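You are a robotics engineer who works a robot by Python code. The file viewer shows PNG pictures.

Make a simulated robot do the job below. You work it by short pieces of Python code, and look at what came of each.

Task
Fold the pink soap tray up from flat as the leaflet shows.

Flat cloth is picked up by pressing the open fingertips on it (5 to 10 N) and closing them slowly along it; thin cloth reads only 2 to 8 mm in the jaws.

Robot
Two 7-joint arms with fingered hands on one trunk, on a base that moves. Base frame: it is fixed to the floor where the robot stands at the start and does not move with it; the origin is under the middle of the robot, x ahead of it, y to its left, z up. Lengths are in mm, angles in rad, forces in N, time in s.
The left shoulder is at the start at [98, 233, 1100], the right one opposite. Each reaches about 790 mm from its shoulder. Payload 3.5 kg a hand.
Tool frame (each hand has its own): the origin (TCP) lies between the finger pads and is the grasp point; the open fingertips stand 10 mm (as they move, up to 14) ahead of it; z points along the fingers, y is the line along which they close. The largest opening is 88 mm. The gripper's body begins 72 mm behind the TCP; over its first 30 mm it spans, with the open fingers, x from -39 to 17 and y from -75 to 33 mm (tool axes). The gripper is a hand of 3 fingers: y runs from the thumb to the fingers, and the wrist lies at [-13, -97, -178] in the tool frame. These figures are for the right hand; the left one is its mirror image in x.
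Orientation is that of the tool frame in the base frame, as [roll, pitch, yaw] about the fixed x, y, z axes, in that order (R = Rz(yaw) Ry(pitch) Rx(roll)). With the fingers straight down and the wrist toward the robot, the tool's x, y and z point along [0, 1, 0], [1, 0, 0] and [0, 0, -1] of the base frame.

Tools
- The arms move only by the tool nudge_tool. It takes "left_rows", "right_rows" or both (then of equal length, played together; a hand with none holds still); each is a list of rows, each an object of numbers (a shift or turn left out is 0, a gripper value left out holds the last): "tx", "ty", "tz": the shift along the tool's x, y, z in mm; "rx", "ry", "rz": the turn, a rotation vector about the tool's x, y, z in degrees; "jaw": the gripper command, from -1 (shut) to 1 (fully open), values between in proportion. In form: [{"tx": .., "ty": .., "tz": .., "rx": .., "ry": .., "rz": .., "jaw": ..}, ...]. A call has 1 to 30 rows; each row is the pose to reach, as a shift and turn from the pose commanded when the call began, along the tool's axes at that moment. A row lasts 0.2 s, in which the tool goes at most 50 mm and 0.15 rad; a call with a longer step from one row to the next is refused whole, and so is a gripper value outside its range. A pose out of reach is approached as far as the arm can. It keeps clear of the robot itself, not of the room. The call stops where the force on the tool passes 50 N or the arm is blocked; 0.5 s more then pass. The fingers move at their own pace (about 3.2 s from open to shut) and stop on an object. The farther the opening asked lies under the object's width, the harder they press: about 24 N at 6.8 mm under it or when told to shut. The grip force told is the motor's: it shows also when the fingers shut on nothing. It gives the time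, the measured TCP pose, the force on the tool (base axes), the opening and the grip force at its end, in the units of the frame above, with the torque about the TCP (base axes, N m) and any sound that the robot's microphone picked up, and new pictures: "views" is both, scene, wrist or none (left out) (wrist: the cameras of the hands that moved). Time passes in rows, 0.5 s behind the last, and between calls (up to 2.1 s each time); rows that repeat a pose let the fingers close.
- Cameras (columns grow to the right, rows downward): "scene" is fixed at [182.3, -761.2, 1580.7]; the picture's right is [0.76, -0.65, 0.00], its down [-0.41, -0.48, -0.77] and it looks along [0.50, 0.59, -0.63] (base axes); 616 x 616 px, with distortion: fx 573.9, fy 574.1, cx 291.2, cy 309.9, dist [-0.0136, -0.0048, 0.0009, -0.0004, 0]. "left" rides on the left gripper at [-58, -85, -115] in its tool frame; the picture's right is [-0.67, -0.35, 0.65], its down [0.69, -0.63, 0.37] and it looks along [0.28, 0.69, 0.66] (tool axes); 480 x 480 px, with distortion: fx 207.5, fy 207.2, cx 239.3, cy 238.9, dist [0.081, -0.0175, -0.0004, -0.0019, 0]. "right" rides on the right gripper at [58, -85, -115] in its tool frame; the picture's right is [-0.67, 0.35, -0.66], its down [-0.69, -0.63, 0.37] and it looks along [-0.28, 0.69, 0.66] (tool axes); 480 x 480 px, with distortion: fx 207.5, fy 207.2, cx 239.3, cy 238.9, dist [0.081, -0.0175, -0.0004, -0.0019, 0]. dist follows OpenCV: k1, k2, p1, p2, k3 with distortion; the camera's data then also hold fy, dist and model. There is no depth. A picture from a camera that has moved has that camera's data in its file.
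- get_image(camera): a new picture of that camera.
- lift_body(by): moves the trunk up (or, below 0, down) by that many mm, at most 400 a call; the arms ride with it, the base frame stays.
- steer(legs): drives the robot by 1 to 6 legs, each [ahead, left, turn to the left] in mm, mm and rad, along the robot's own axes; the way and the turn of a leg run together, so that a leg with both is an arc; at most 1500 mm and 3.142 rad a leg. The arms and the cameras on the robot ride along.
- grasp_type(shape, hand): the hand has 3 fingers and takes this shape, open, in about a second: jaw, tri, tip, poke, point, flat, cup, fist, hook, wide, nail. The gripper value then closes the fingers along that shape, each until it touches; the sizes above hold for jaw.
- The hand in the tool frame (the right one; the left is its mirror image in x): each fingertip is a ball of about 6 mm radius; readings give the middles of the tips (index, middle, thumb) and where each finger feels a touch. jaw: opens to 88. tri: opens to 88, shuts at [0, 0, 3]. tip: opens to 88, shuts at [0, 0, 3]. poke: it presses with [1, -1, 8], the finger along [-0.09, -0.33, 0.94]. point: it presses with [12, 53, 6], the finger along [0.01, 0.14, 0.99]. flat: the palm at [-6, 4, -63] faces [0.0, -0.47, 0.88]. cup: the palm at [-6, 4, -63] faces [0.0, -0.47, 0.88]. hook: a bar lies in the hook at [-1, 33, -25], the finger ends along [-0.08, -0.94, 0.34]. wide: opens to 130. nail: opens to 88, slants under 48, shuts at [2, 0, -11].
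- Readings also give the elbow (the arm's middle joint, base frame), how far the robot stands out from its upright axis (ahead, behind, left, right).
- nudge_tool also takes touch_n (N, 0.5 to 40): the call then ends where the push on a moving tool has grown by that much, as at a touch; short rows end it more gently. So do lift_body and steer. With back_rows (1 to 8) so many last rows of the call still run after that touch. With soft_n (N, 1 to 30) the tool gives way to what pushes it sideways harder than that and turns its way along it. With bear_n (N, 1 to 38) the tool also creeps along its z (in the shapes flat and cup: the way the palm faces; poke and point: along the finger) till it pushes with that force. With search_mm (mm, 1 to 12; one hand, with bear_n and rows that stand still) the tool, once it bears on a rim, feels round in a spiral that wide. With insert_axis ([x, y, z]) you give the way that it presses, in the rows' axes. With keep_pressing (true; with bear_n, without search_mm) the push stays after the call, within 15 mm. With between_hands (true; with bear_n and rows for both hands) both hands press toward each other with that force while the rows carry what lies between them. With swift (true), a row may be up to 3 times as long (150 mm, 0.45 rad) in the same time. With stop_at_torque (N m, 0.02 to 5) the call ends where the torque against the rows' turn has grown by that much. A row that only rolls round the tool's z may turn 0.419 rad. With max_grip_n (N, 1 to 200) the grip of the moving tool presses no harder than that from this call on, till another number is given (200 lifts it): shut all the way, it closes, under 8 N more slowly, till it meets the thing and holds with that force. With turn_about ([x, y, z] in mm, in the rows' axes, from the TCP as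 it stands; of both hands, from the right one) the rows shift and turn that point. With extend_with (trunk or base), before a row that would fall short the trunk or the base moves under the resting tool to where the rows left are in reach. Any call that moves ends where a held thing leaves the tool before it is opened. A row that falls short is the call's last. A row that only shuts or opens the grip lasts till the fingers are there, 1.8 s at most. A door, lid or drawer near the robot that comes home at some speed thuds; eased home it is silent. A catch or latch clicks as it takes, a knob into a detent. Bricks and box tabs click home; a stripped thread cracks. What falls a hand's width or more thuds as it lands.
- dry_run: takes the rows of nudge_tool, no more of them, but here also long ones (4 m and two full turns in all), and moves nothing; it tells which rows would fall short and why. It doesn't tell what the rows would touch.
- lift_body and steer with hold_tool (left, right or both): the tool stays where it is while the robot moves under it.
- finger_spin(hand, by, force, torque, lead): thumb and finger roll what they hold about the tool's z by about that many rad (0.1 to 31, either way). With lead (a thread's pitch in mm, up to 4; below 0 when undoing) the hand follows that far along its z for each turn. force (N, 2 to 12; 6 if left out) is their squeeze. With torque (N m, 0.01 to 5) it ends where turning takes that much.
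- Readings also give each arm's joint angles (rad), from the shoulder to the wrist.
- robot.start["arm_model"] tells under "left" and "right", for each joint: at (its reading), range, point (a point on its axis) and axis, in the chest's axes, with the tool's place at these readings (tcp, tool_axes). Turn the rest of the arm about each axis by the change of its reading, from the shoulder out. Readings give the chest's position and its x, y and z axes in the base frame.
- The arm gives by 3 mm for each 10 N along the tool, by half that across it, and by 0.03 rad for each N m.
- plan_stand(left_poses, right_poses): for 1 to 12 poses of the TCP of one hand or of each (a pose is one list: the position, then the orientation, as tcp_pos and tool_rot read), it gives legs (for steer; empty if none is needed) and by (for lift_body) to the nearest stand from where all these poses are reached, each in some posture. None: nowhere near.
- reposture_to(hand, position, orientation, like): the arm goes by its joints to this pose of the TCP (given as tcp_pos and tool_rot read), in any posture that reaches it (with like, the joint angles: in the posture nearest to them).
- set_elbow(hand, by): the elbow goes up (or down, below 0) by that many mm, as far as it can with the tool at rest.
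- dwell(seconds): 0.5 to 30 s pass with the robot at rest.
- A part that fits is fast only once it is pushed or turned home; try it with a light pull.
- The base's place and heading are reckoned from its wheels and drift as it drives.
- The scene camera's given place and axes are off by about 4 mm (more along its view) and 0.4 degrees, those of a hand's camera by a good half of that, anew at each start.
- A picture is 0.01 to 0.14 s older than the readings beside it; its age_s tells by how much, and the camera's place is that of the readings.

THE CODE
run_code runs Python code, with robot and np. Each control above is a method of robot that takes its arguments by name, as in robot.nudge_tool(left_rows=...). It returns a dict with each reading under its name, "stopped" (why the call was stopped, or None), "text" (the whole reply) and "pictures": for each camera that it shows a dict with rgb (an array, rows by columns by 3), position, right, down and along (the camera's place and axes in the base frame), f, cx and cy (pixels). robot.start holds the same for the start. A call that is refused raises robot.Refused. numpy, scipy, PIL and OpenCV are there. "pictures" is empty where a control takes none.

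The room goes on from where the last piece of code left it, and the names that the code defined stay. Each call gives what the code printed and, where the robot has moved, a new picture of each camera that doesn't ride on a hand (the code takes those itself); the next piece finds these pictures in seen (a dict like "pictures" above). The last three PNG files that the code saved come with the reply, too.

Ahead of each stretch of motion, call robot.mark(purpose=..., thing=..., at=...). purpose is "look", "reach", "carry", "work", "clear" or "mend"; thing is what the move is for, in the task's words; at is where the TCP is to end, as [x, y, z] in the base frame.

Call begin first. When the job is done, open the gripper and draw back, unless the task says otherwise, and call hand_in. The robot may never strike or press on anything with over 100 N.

Request:
begin()

```text
The code runs in /workdir/runs/start0.
t: 0.0
left_tcp_pos: [484.3, 250.8, 1179.7]
left_tool_rot: [3.14, 0.002, 1.572]
left_force: [0.4, 0.5, 0.2]
left_torque: [0.02, -0.01, -0.01]
left_grip_width: 88.0
left_grasp_force: 0.1
left_shape: jaw
left_fingertips: [[-5.2, 49.2, 1.9], [9.3, 50.3, 3.3], [0.2, -49.1, 1.4]]
left_joint angles: [1.888, 1.457, -0.824, 1.909, 2.323, -2.136, 1.651]
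left_elbow: [251.0, 470.1, 1210.2]
right_tcp_pos: [426.3, -193.1, 1128.3]
right_tool_rot: [-3.141, 0.0, 1.571]
right_force: [0.7, -0.1, -0.1]
right_torque: [0.01, 0.03, -0.04]
right_grip_width: 87.9
right_grasp_force: 0.1
right_shape: jaw
right_fingertips: [[4.8, 48.1, 1.9], [-8.3, 50.1, 3.6], [-0.1, -49.7, 1.7]]
right_joint angles: [2.061, 1.487, -1.051, 2.236, -2.138, 1.972, -2.536]
right_elbow: [240.3, -467.3, 1226.8]
trunk travel left (down, up): [-168.0, 287.0]
robot x, y, heading: [2.4, -1.2, -0.001]
stands out: [547.0, 231.0, 539.0, 528.0]
chest position: [38.6, -0.4, 1086.3]
chest axes: [[0.9758, 0.0, -0.2187], [0.0, 1.0, -0.0001], [0.2187, 0.0001, 0.9758]]
at 0 s; pictures: scene
```

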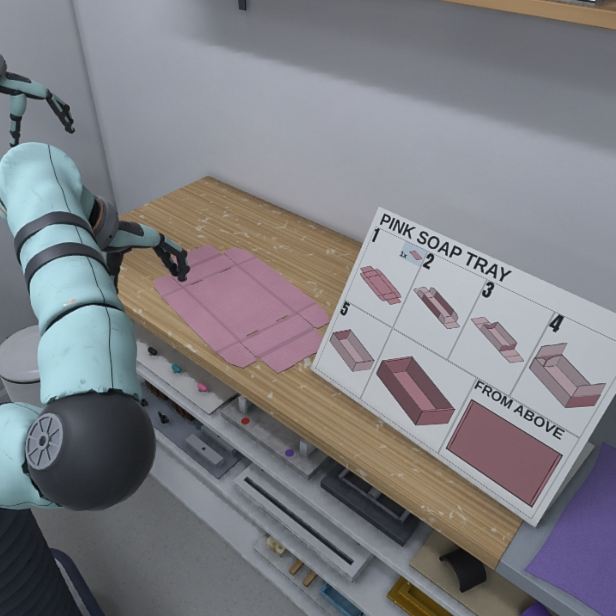

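```python
from PIL import Image
import cv2
print(robot.start.keys())
print(robot.start['arm_model'])
def getp(c):
    return robot.get_image(camera=c)['pictures'][c]
P={c:getp(c) for c in ['scene','left','right']}
for c in P:
    print(c,{k:v for k,v in P[c].items() if k!='rgb'})
def crop(p,box,s,name):
    im=Image.fromarray(p['rgb']).crop(box)
    im=im.resize((im.width*s,im.height*s),Image.LANCZOS); im.save(name)
crop(P['scene'],(300,195,616,535),4,'leaf.png')
crop(P['left'],(0,0,480,480),2,'l.png')
crop(P['right'],(0,0,480,480),2,'r.png')
```

```text
dict_keys(['stopped', 'text', 't', 'left_tcp_pos', 'left_tool_rot', 'left_force', 'left_torque', 'left_grip_width', 'left_grasp_force', 'left_shape', 'left_fingertips', 'left_joint angles', 'left_elbow', 'right_tcp_pos', 'right_tool_rot', 'right_force', 'right_torque', 'right_grip_width', 'right_grasp_force', 'right_shape', 'right_fingertips', 'right_joint angles', 'right_elbow', 'trunk travel left (down, up)', 'robot x, y, heading', 'stands out', 'chest position', 'chest axes', 'pictures', 'arm_model'])
{'left': {'at': [1.88757, 1.4577, -0.82432, 1.90887, 2.32268, -2.13611, 1.65178], 'range': [[-1.15192, 2.96706], [-0.40143, 2.56563], [-2.56563, 2.56563], [0.03491, 2.51327], [-2.86234, 2.86234], [-2.86234, 2.86234], [-3.00197, 3.00197]], 'point': [[36.2, 172.9, 0.6], [55.0, 232.5, 25.7], [89.4, 308.2, 61.0], [181.8, 469.5, 164.7], [221.4, 415.6, 233.5], [274.8, 263.6, 342.3], [316.8, 263.6, 306.8]], 'axis': [[0.001, -0.9553, -0.2956], [-0.3146, -0.2809, 0.9067], [-0.3802, -0.838, -0.3915], [0.8215, -0.1115, -0.5592], [-0.2748, 0.782, -0.5595], [-0.9393, 0.0691, -0.3361], [-0.7636, 0.0, 0.6457]], 'slides': [False, False, False, False, False, False, False], 'tcp': [408.6, 250.9, 190.3], 'tool_axes': [[-0.0007, 1.0, -0.0008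], [0.9752, 0.0009, 0.2212], [0.2212, -0.0006, -0.9752]]}, 'right': {'at': [2.06106, 1.48632, -1.05016, 2.23594, -2.13855, 1.97257, -2.53579], 'range': [[-1.15192, 2.96706], [-0.40143, 2.56563], [-2.56563, 2.56563], [0.03491, 2.51327], [-2.86234, 2.86234], [-2.86234, 2.86234], [-3.00197, 3.00197]], 'point': [[36.2, -173.1, 0.6], [53.7, -231.9, 28.6], [83.4, -307.2, 68.7], [166.5, -466.9, 182.0], [197.9, -389.2, 228.7], [230.7, -204.7, 280.5], [272.7, -204.7, 244.9]], 'axis': [[-0.001, -0.9554, 0.2954], [0.4736, -0.2606, -0.8413], [0.3294, -0.8335, 0.4436], [-0.8172, -0.0163, 0.5762], [0.1688, 0.949, 0.2663], [0.0626, 0.7122, -0.6992], [0.7628, 0.0004, -0.6466]], 'slides': [False, False, False, False, False, False, False], 'tcp': [364.4, -191.9, 128.3], 'tool_axes': [[-0.0002, 1.0, 0.0004], [0.9755, 0.0001, 0.2201], [0.2201, 0.0004, -0.9755]]}}
scene {'position': array([ 182.3, -761.2, 1580.7]), 'right': array([ 0.7589, -0.6512,  0.    ]), 'down': array([-0.4118, -0.48  , -0.7746]), 'along': array([ 0.5044,  0.5879, -0.6324]), 'f': 573.9, 'cx': 291.2, 'cy': 309.9, 'fy': 574.1, 'dist': array([-0.0136, -0.0048,  0.0009, -0.0004,  0.    ]), 'model': 'radial', 'age_s': 0.045}
left {'position': array([ 396.9,  191.9, 1294.7]), 'right': array([-0.3473, -0.671 , -0.655 ]), 'down': array([-0.6306,  0.6841, -0.3664]), 'along': array([ 0.694 ,  0.2859, -0.6608]), 'f': 207.5, 'cx': 239.3, 'cy': 238.9, 'fy': 207.2, 'dist': array([ 0.081 , -0.0175, -0.0004, -0.0019,  0.    ]), 'model': 'radial', 'age_s': 0.05}
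right {'position': array([ 341.4, -133.2, 1244.4]), 'right': array([ 0.3483, -0.6701,  0.6556]), 'down': array([-0.6294, -0.6854, -0.3662]), 'along': array([ 0.6946, -0.285 , -0.6605]), 'f': 207.5, 'cx': 239.3, 'cy': 238.9, 'fy': 207.2, 'dist': array([ 0.081 , -0.0175, -0.0004, -0.0019,  0.    ]), 'model': 'radial', 'age_s': 0.045}
at 0 s; pictures: leaf.png, l.png, r.png
```

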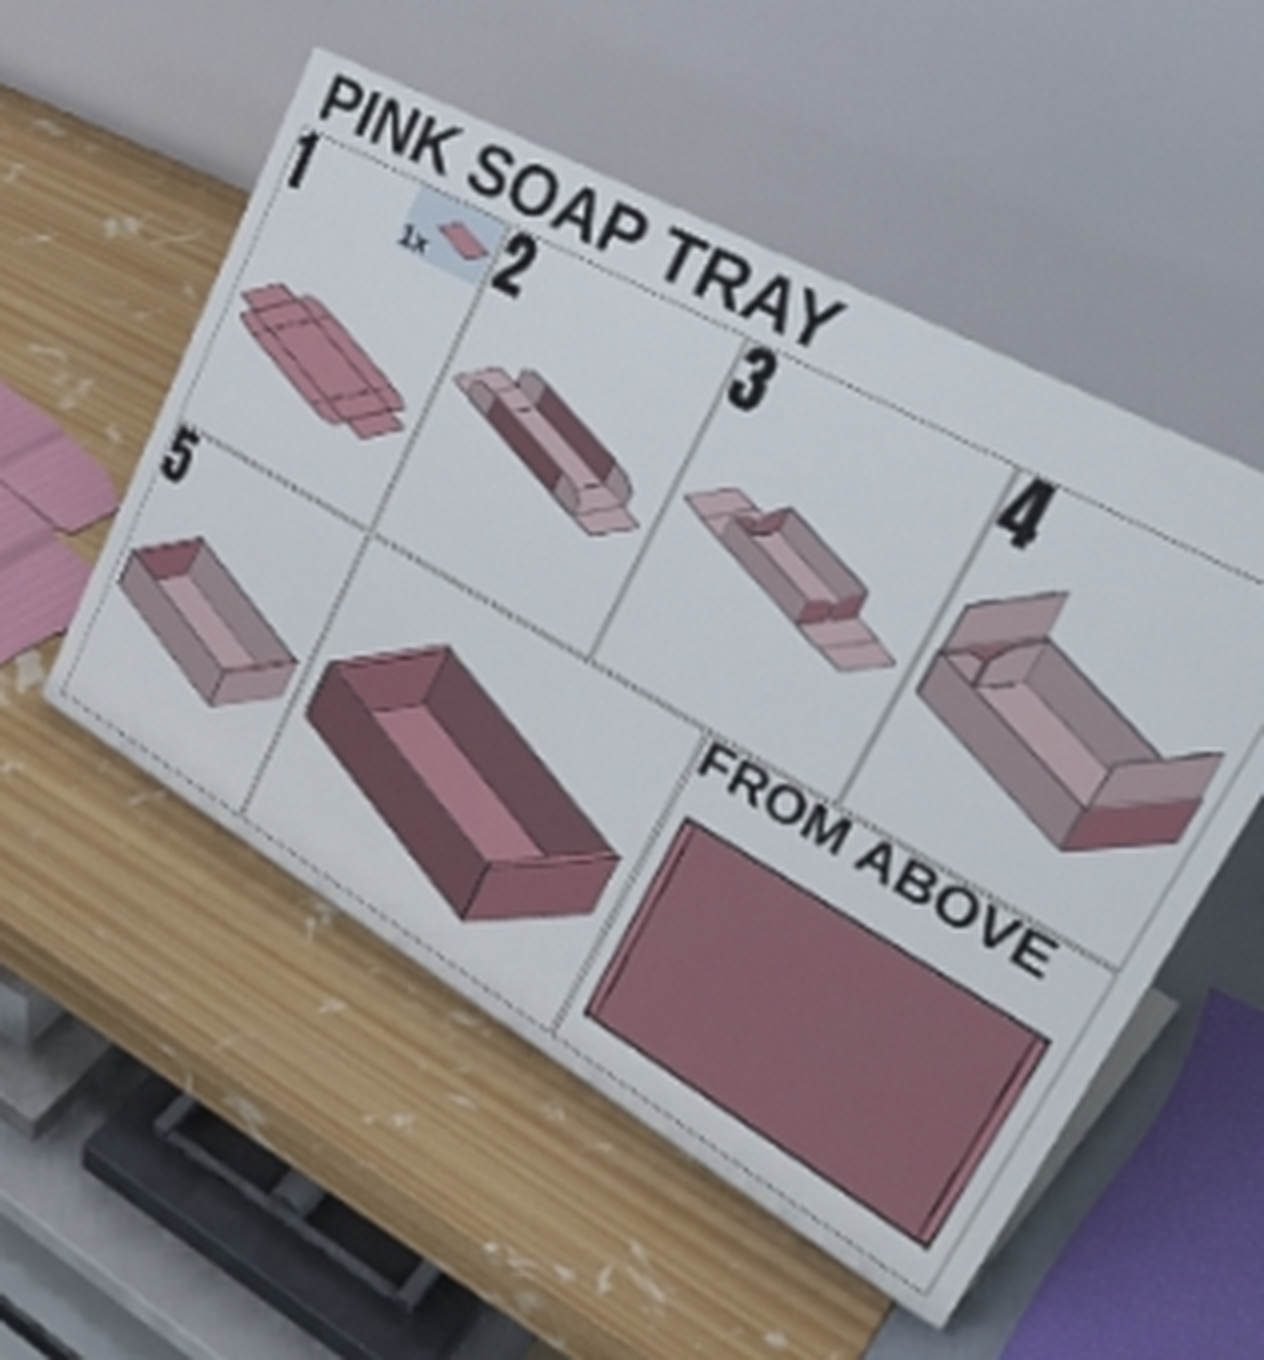

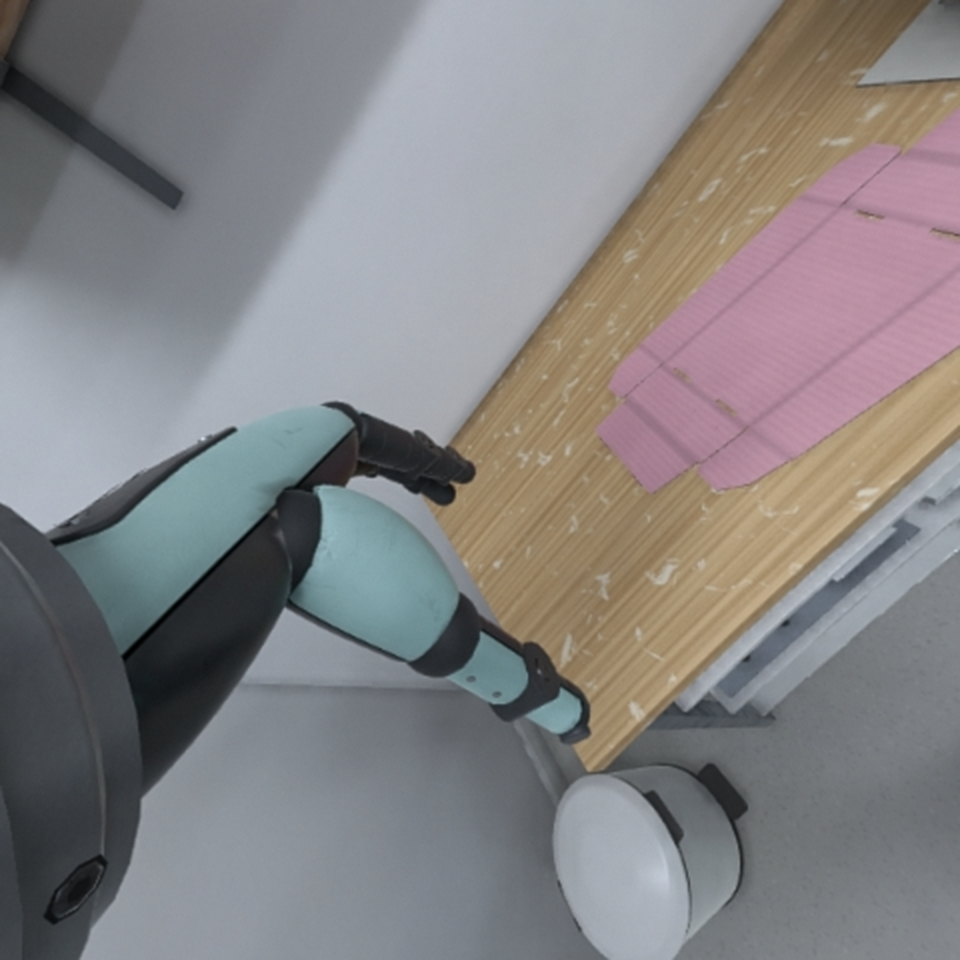

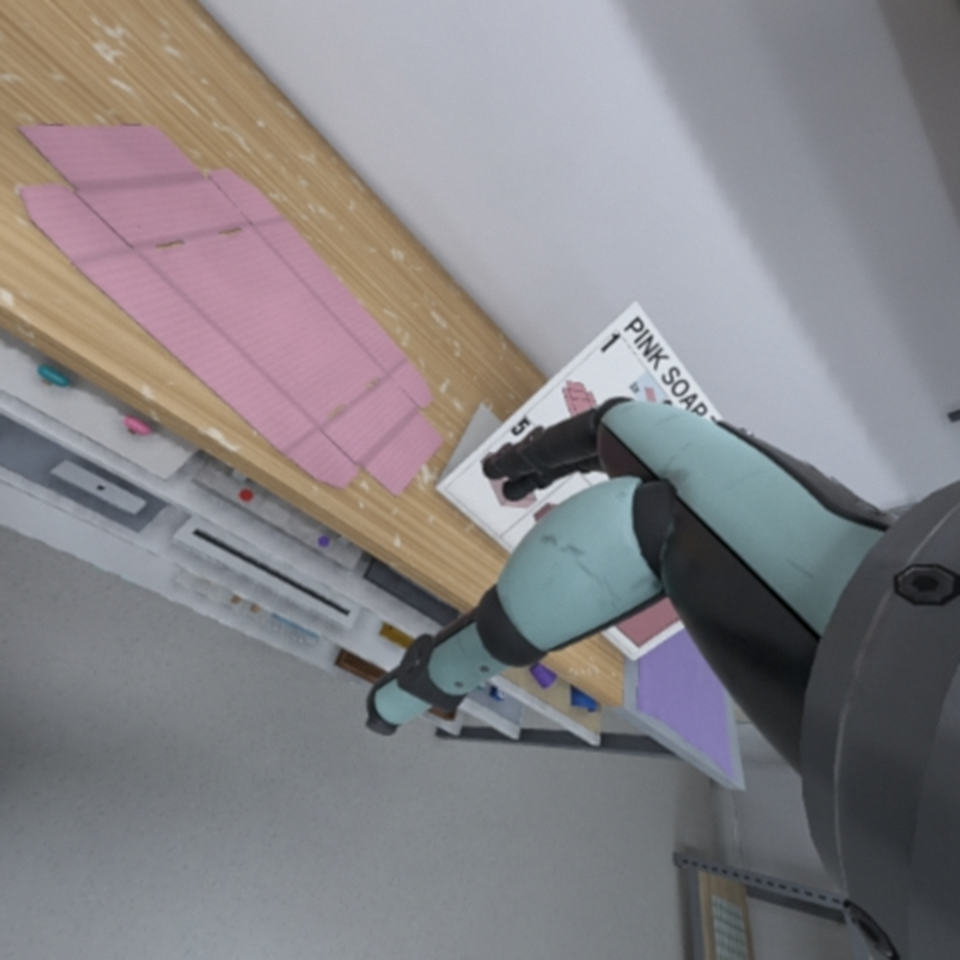

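```python
def avgp(c,n=6):
    ps=[getp(c) for _ in range(n)]
    p=dict(ps[-1]); p['rgb']=np.mean([q['rgb'].astype(float) for q in ps],0).round().astype(np.uint8); return p
P={c:avgp(c) for c in ['scene','left','right']}
P0=P
def K(p): return np.array([[p['f'],0,p['cx']],[0,p['fy'],p['cy']],[0,0,1.]])
def Rm(p): return np.array([p['right'],p['down'],p['along']])
def proj(p,X):
    X=np.atleast_2d(X).astype(float)
    c=(X-p['position'])@Rm(p).T
    x=c[:,0]/c[:,2]; y=c[:,1]/c[:,2]
    k1,k2,p1,p2,k3=p['dist']; r2=x*x+y*y
    d=1+k1*r2+k2*r2**2
    xd=x*d+2*p1*x*y+p2*(r2+2*x*x); yd=y*d+p1*(r2+2*y*y)+2*p2*x*y
    uv=np.stack([p['f']*xd+p['cx'],p['fy']*yd+p['cy']],1)
    uv[(c[:,2]<=0)|(r2>3.2)]=-1000
    return uv
def ray(p,uv):
    u=cv2.undistortPointsIter(np.array([[uv]],float),K(p),np.array(p['dist'],float),None,None,(3,50,1e-9))[0,0]
    d=np.array([u[0],u[1],1])@Rm(p); return d/np.linalg.norm(d)
def onz(p,uv,z):
    d=ray(p,uv); return p['position']+d*(z-p['position'][2])/d[2]
def tri(obs):
    A=np.zeros((3,3));b=np.zeros(3)
    for p,uv in obs:
        d=ray(p,uv); M=np.eye(3)-np.outer(d,d); A+=M; b+=M@p['position']
    X=np.linalg.solve(A,b)
    return X,[np.round(proj(p,X)[0]-uv,1) for p,uv in obs]
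def ortho(p,z,x0,x1,y0,y1,s=2):
    # image: up=+x, right=-y
    xs=np.arange(x1,x0,-1/s); ys=np.arange(y1,y0,-1/s)
    Y,X=np.meshgrid(ys,xs)
    uv=proj(p,np.stack([X.ravel(),Y.ravel(),np.full(X.size,z)],1)).astype(np.float32)
    return cv2.remap(p['rgb'],uv[:,0].reshape(X.shape),uv[:,1].reshape(X.shape),cv2.INTER_CUBIC)
crop(P['scene'],(140,230,340,390),6,'s.png')
crop(P['left'],(280,40,480,260),5,'l.png')
crop(P['right'],(0,50,240,260),5,'r.png')
```

```text
at 0 s; pictures: s.png, l.png, r.png
```

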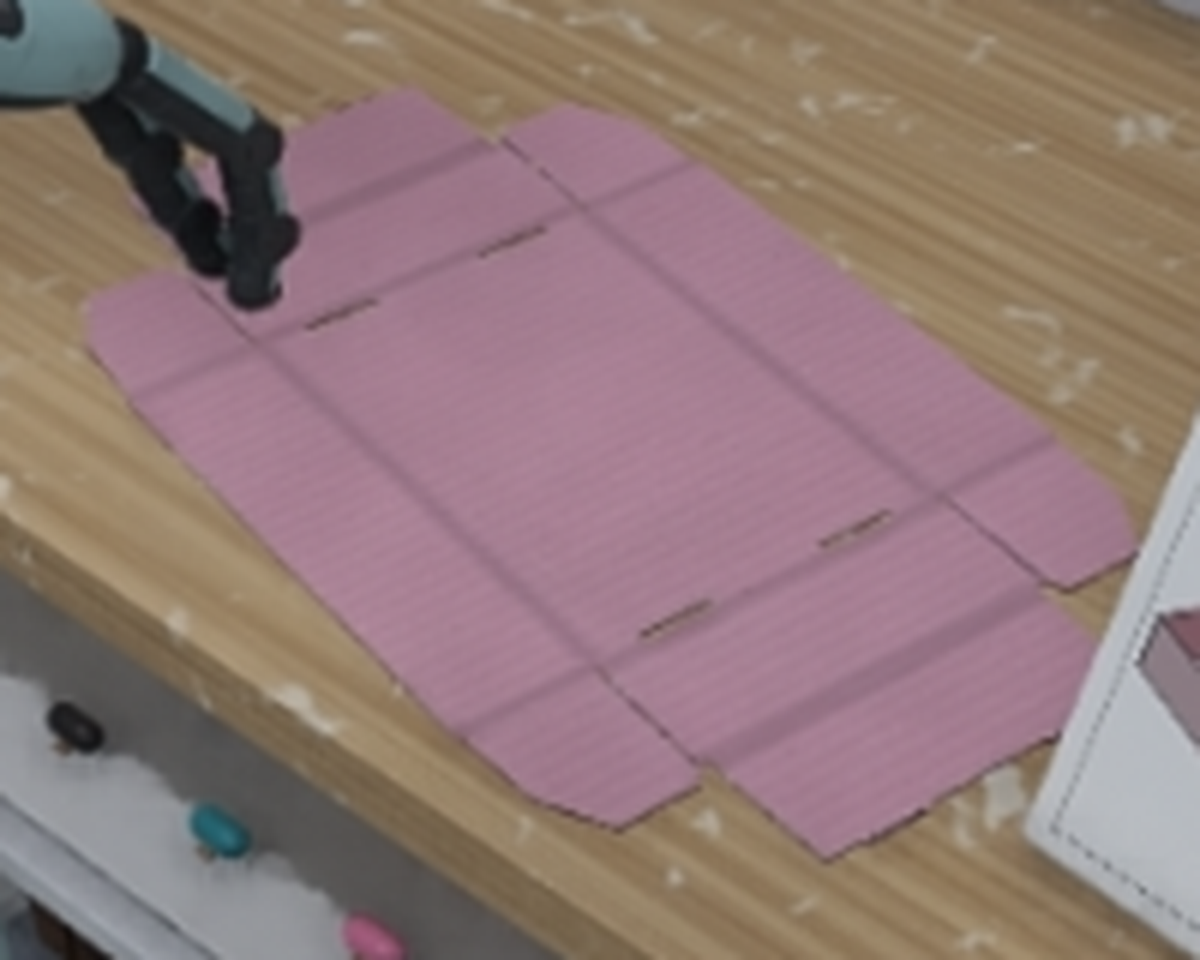

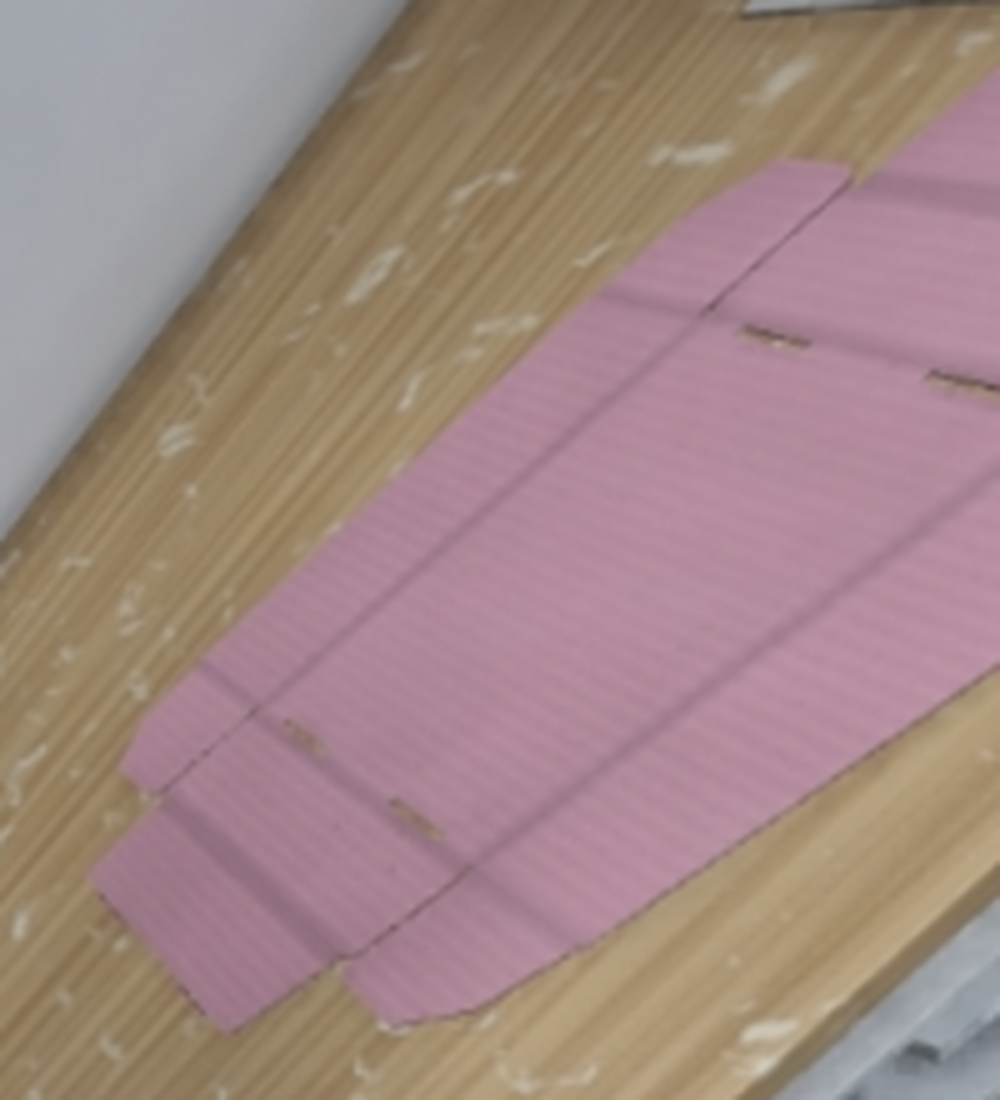

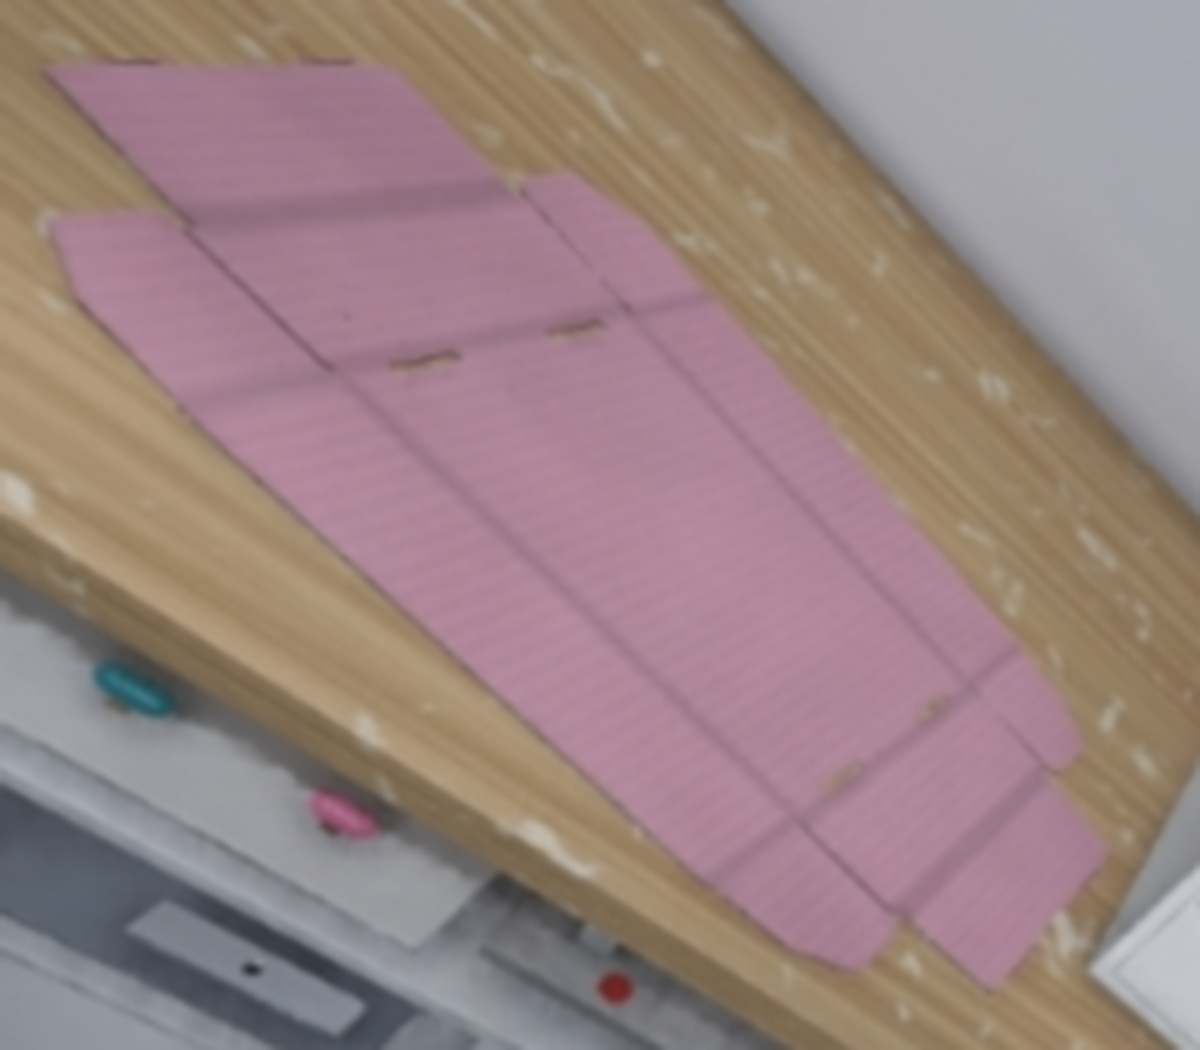

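```python
def S(x,y): return (P['scene'],np.array([140+x/6-.5,230+y/6-.5]))
def L(x,y): return (P['left'],np.array([280+x/5-.5,40+y/5-.5]))
def R_(x,y): return (P['right'],np.array([0+x/5-.5,50+y/5-.5]))
pts={'floor near-left':[S(257,343),L(470,868),R_(335,371)],
'floor far-left':[S(582,205),L(257,709),R_(630,311)],
'floor far-right':[S(938,492),L(708,312),R_(972,690)],
'floor near-right':[S(596,668),R_(800,818)],
'inner L far':[S(411,86),L(90,878),R_(388,64)],
'inner L near':[L(228,1036),R_(44,68)],
'inner R near':[S(826,859),R_(991,992)],
'ear NL tip':[S(86,297),L(390,1026),R_(50,219)],
'ear FL tip':[S(562,101),L(120,772),R_(572,173)],
'ear FR tip':[S(1138,549),L(786,157),R_(1083,746)],
'ear NR tip':[S(618,828),R_(859,970)],
'wall NL':[S(130,402),L(577,946),R_(186,408)],
'wall FL':[S(694,162),L(202,661),R_(712,296)],
'wall FR':[S(1055,438),L(597,292),R_(1020,650)],
'wall NR':[S(458,736),R_(708,883)],
'slotL near':[S(341,315),L(416,818),R_(425,362)],
'slotL far':[S(512,243),L(305,738),R_(577,329)],
'slotR far':[S(855,530),L(775,338),R_(933,708)],
'leaf corner':[S(1027,832),R_(1090,970)],
}
for k,o in pts.items():
    X,e=tri(o); print(k,X.round(1),e)
```

```text
floor near-left [627.1  99.2 869.6] [array([0.6, 1.2]), array([-0.1, -1.4]), array([-2.9, -1.9])]
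floor far-left [760.2  93.2 869.4] [array([0.3, 1.4]), array([-0.2, -1.3]), array([-1.8, -1.6])]
floor far-right [ 749.1 -114.4  869.6] [array([-0. ,  1.9]), array([ 0.2, -2.1]), array([-1. , -1.3])]
floor near-right [ 614.8 -110.5  875. ] [array([ 0. , -0.1]), array([-0.1,  0.1])]
inner L far [758.6 201.6 867.8] [array([0. , 1.5]), array([-0.8, -1.5]), array([-2.3, -1.5])]
inner L near [643.1 208.3 860.8] [array([-0.7, -1. ]), array([-1.9,  0.4])]
inner R near [ 617.5 -216.6  872.2] [array([-0.1,  0.1]), array([ 0.1, -0.1])]
ear NL tip [597.3 161.3 868.9] [array([1. , 1.2]), array([ 0. , -1.3]), array([-4.6, -3. ])]
ear FL tip [795.4 153.1 868.8] [array([0.5, 1.7]), array([-0.4, -1.6]), array([-2.6, -2.1])]
ear FR tip [ 780.2 -175.1  869.2] [array([-0.2,  1.2]), array([-0.3, -1.8]), array([-0.8, -0.4])]
ear NR tip [ 580.1 -168.1  873.1] [array([ 0.1, -0.2]), array([-0.2,  0.2])]
wall NL [578.6 100.9 867.9] [array([0.9, 1.1]), array([ 0.2, -1.3]), array([-3.8, -2.4])]
wall FL [808.1  89.  869.8] [array([0.3, 1.1]), array([-0.2, -1.2]), array([-1.6, -1.2])]
wall FR [ 800.2 -115.8  867.6] [array([0.3, 1.4]), array([ 0.4, -1.8]), array([-1.1, -1.1])]
wall NR [ 566.3 -106.6  873.4] [array([-0.1,  0. ]), array([ 0., -0.])]
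slotL near [658.6  94.9 869.2] [array([0.6, 1. ]), array([ 0.1, -1.1]), array([-2.4, -1.8])]
slotL far [728.6  92.1 868.6] [array([0.4, 1.1]), array([-0.2, -1.3]), array([-2. , -1.4])]
slotR far [ 718.3 -109.4  869.2] [array([0. , 1.2]), array([-0.1, -2. ]), array([-1.3, -0.6])]
leaf corner [ 665.8 -248.5  874.8] [array([-0.4,  0.6]), array([ 0.3, -0.4])]
at 0 s; pictures: none, as the robot has not moved
```

```python
from scipy.optimize import least_squares
from scipy.spatial.transform import Rotation as Rot
def corr(p,d):
    # d: 3 shift, 3 rotvec (deg) in camera axes
    q=dict(p); R=Rm(p)
    q['position']=p['position']+np.array(d[:3])@R
    Rn=Rot.from_rotvec(np.radians(d[3:6])).as_matrix()@R
    q['right'],q['down'],q['along']=Rn; return q
names=['scene','left','right']
def cname(p): return [n for n in names if P[n] is p][0]
obs=[(i,cname(p),uv) for i,(k,o) in enumerate(pts.items()) for p,uv in o]
X0=np.array([tri(o)[0] for o in pts.values()])
def res(v):
    cams={n:corr(P[n],v[6*j:6*j+6]) for j,n in enumerate(names)}
    X=v[19:].reshape(-1,3); r=[]
    for i,n,uv in obs: r+=list((proj(cams[n],X[i])[0]-uv)/0.4)
    r+=list(v[:6]/np.array([3,3,5,.3,.3,.3]))+list(v[6:12]/np.array([2,2,2,.25,.25,.25]))+list(v[12:18]/np.array([2,2,2,.25,.25,.25]))
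    for i,k in enumerate(pts):
        if 'floor' in k or 'slot' in k: r.append((X[i,2]-v[18])/0.2)
    return np.array(r)
s=least_squares(res,np.r_[np.zeros(18),870,X0.ravel()])
print(s.cost,s.x[:19].round(2))
for k,X in zip(pts,s.x[19:].reshape(-1,3)): print(k,X.round(1))
CD={n:s.x[6*j:6*j+6] for j,n in enumerate(names)}
zt=s.x[18]
ims=[ortho(corr(P[n],CD[n]),zt,480,980,-420,420,1.4) for n in names]
for n,i in zip(names,ims): Image.fromarray(i).save(n+'_o.png')
```

```text
16.732668249218165 [ 1.8000e+00  2.0800e+00  1.7800e+00  1.6000e-01 -9.0000e-02 -9.0000e-02
 -1.5000e-01 -9.7000e-01 -2.4000e-01 -1.0000e-01  1.7000e-01 -0.0000e+00
 -1.0800e+00 -5.4000e-01 -1.2000e+00  7.0000e-02  1.2000e-01  7.0000e-02
  8.6422e+02]
floor near-left [630.   99.8 864.2]
floor far-left [764.2  93.7 864.2]
floor far-right [ 753.1 -115.4  864.3]
floor near-right [ 620.1 -108.4  864.2]
inner L far [762.9 203.7 862.3]
inner L near [642.4 208.6 862.4]
inner R near [ 621.6 -216.8  863.3]
ear NL tip [600.3 162.3 863.1]
ear FL tip [800.1 154.  863.2]
ear FR tip [ 783.7 -176.9  864.7]
ear NR tip [ 584.2 -167.4  863.3]
wall NL [581.3 101.4 862.4]
wall FL [812.5  89.6 864.6]
wall FR [ 804.2 -116.6  862.7]
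wall NR [ 571.2 -104.2  862.1]
slotL near [661.6  95.4 864.2]
slotL far [731.8  92.4 864.2]
slotR far [ 721.6 -110.6  864.2]
leaf corner [ 670.2 -249.2  866.5]
at 0 s; pictures: scene_o.png, left_o.png, right_o.png
```

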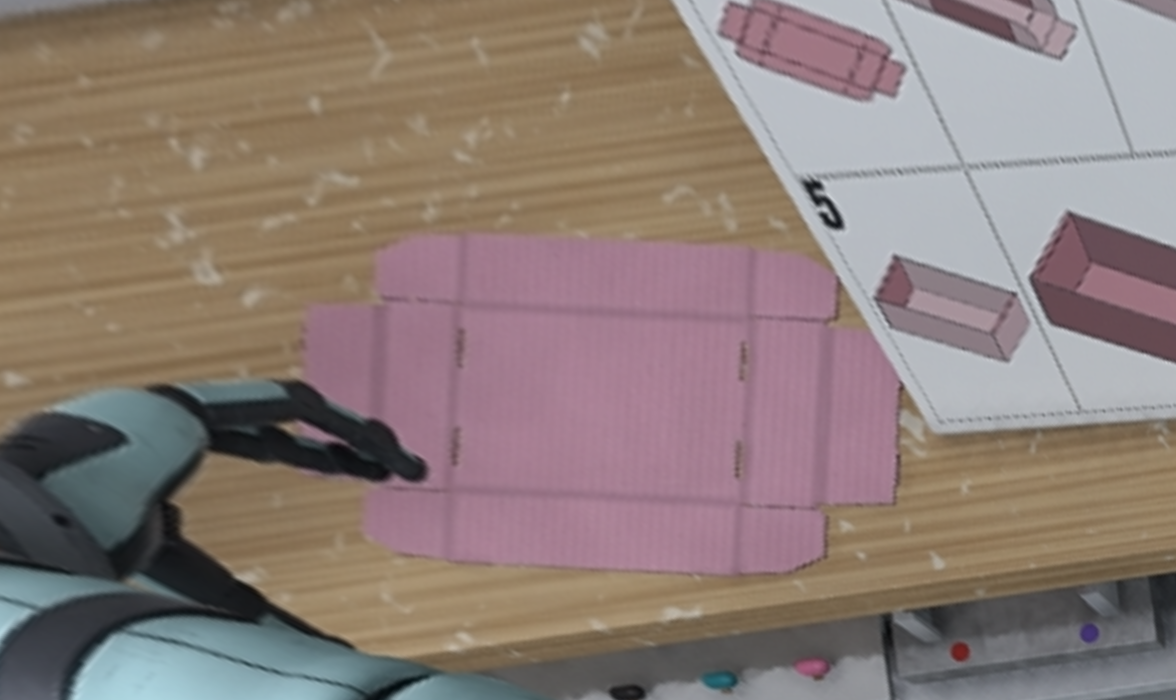

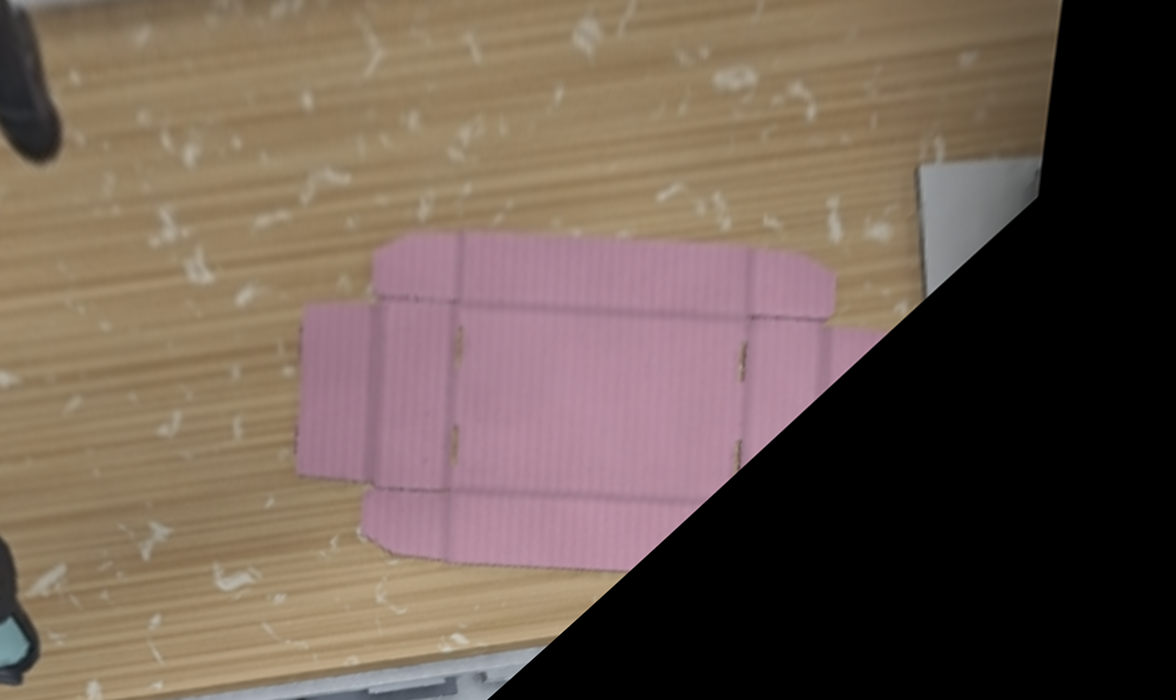

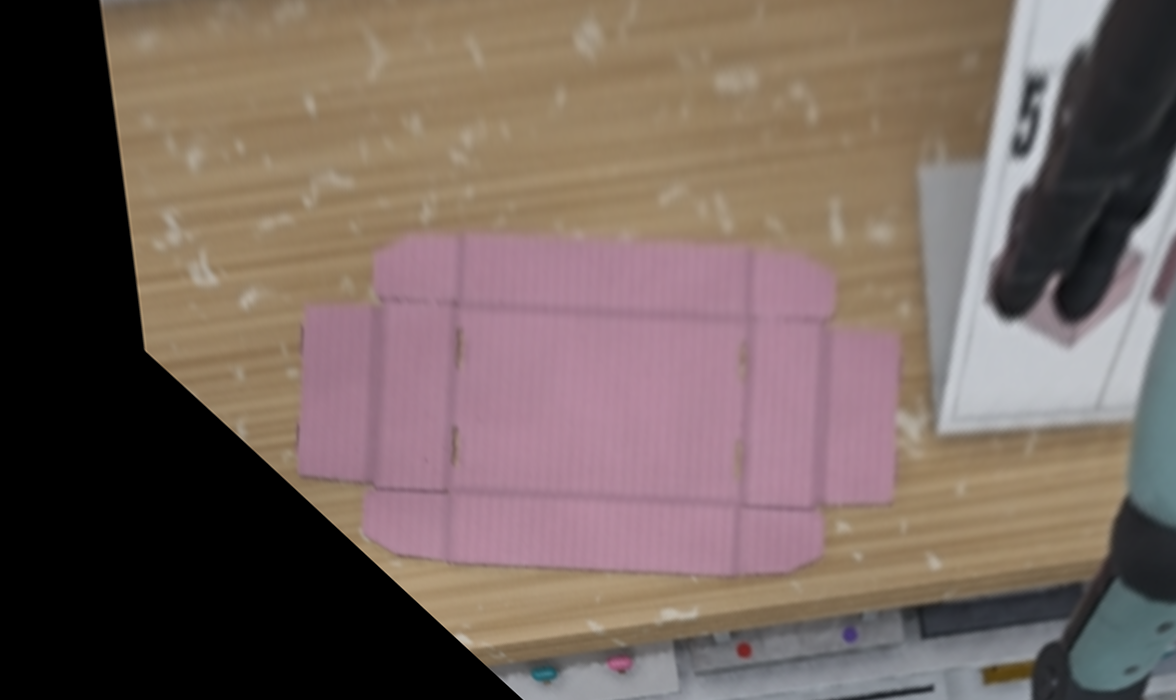

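```python
a=Image.fromarray(P['right']['rgb']).crop((170,300,250,380)).resize((560,560),Image.BICUBIC)
b=Image.fromarray(P['right']['rgb']).crop((230,185,310,265)).resize((560,560),Image.BICUBIC)
c=Image.fromarray(P['scene']['rgb']).crop((0,70,80,150)).resize((560,560),Image.BICUBIC)
d=Image.fromarray(P['left']['rgb']).crop((170,190,250,270)).resize((560,560),Image.BICUBIC)
im=Image.new('RGB',(1120,1120))
for k,i in enumerate([a,b,c,d]): im.paste(i,(560*(k%2),560*(k//2)))
im=Image.fromarray((255*(np.array(im)/255.)**0.6).astype(np.uint8)); im.save('f.png')
crop(P['scene'],(0,0,616,616),2,'s.png')
crop(P['scene'],(400,270,616,420),6,'leaf.png')
print('leaf top-left',tri([(P['scene'],np.array([379.,207])),(P['right'],np.array([317.5,150.5]))]))
print('leaf bottom-right',tri([(P['scene'],np.array([535.5,526.5])),(P['right'],np.array([316.,330]))]))
for uv in [(208,176),(118,215),(360,243),(497,566),(140,316),(300,425)]: print(uv,onz(P['scene'],uv,863).round())
dn=[np.pi,0,np.pi/2]
print(robot.plan_stand(left_poses=[[690,60,870]+dn,[690,220,870,np.pi,0,0],[770,150,890]+dn],right_poses=[[810,-20,865]+dn,[580,-20,865]+dn,[680,-220,870,np.pi,0,np.pi]])['text'])
```

```text
leaf top-left (array([ 813.46150244, -239.572628  , 1130.51851753]), [array([-0. ,  1.1]), array([ 0.5, -0.9])])
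leaf bottom-right (array([ 697.05450701, -663.62262824,  870.658326  ]), [array([-0.4,  0.8]), array([ 0.2, -0.3])])
(208, 176) [962. 502. 863.]
(118, 215) [671. 469. 863.]
(360, 243) [1034.  -12.  863.]
(497, 566) [ 617. -660.  863.]
(140, 316) [518.  84. 863.]
(300, 425) [ 577. -322.  863.]
legs: [[150.0, 0.0, 0.0]]
by: -100.0
at 0 s; pictures: scene, f.png, s.png, leaf.png
```

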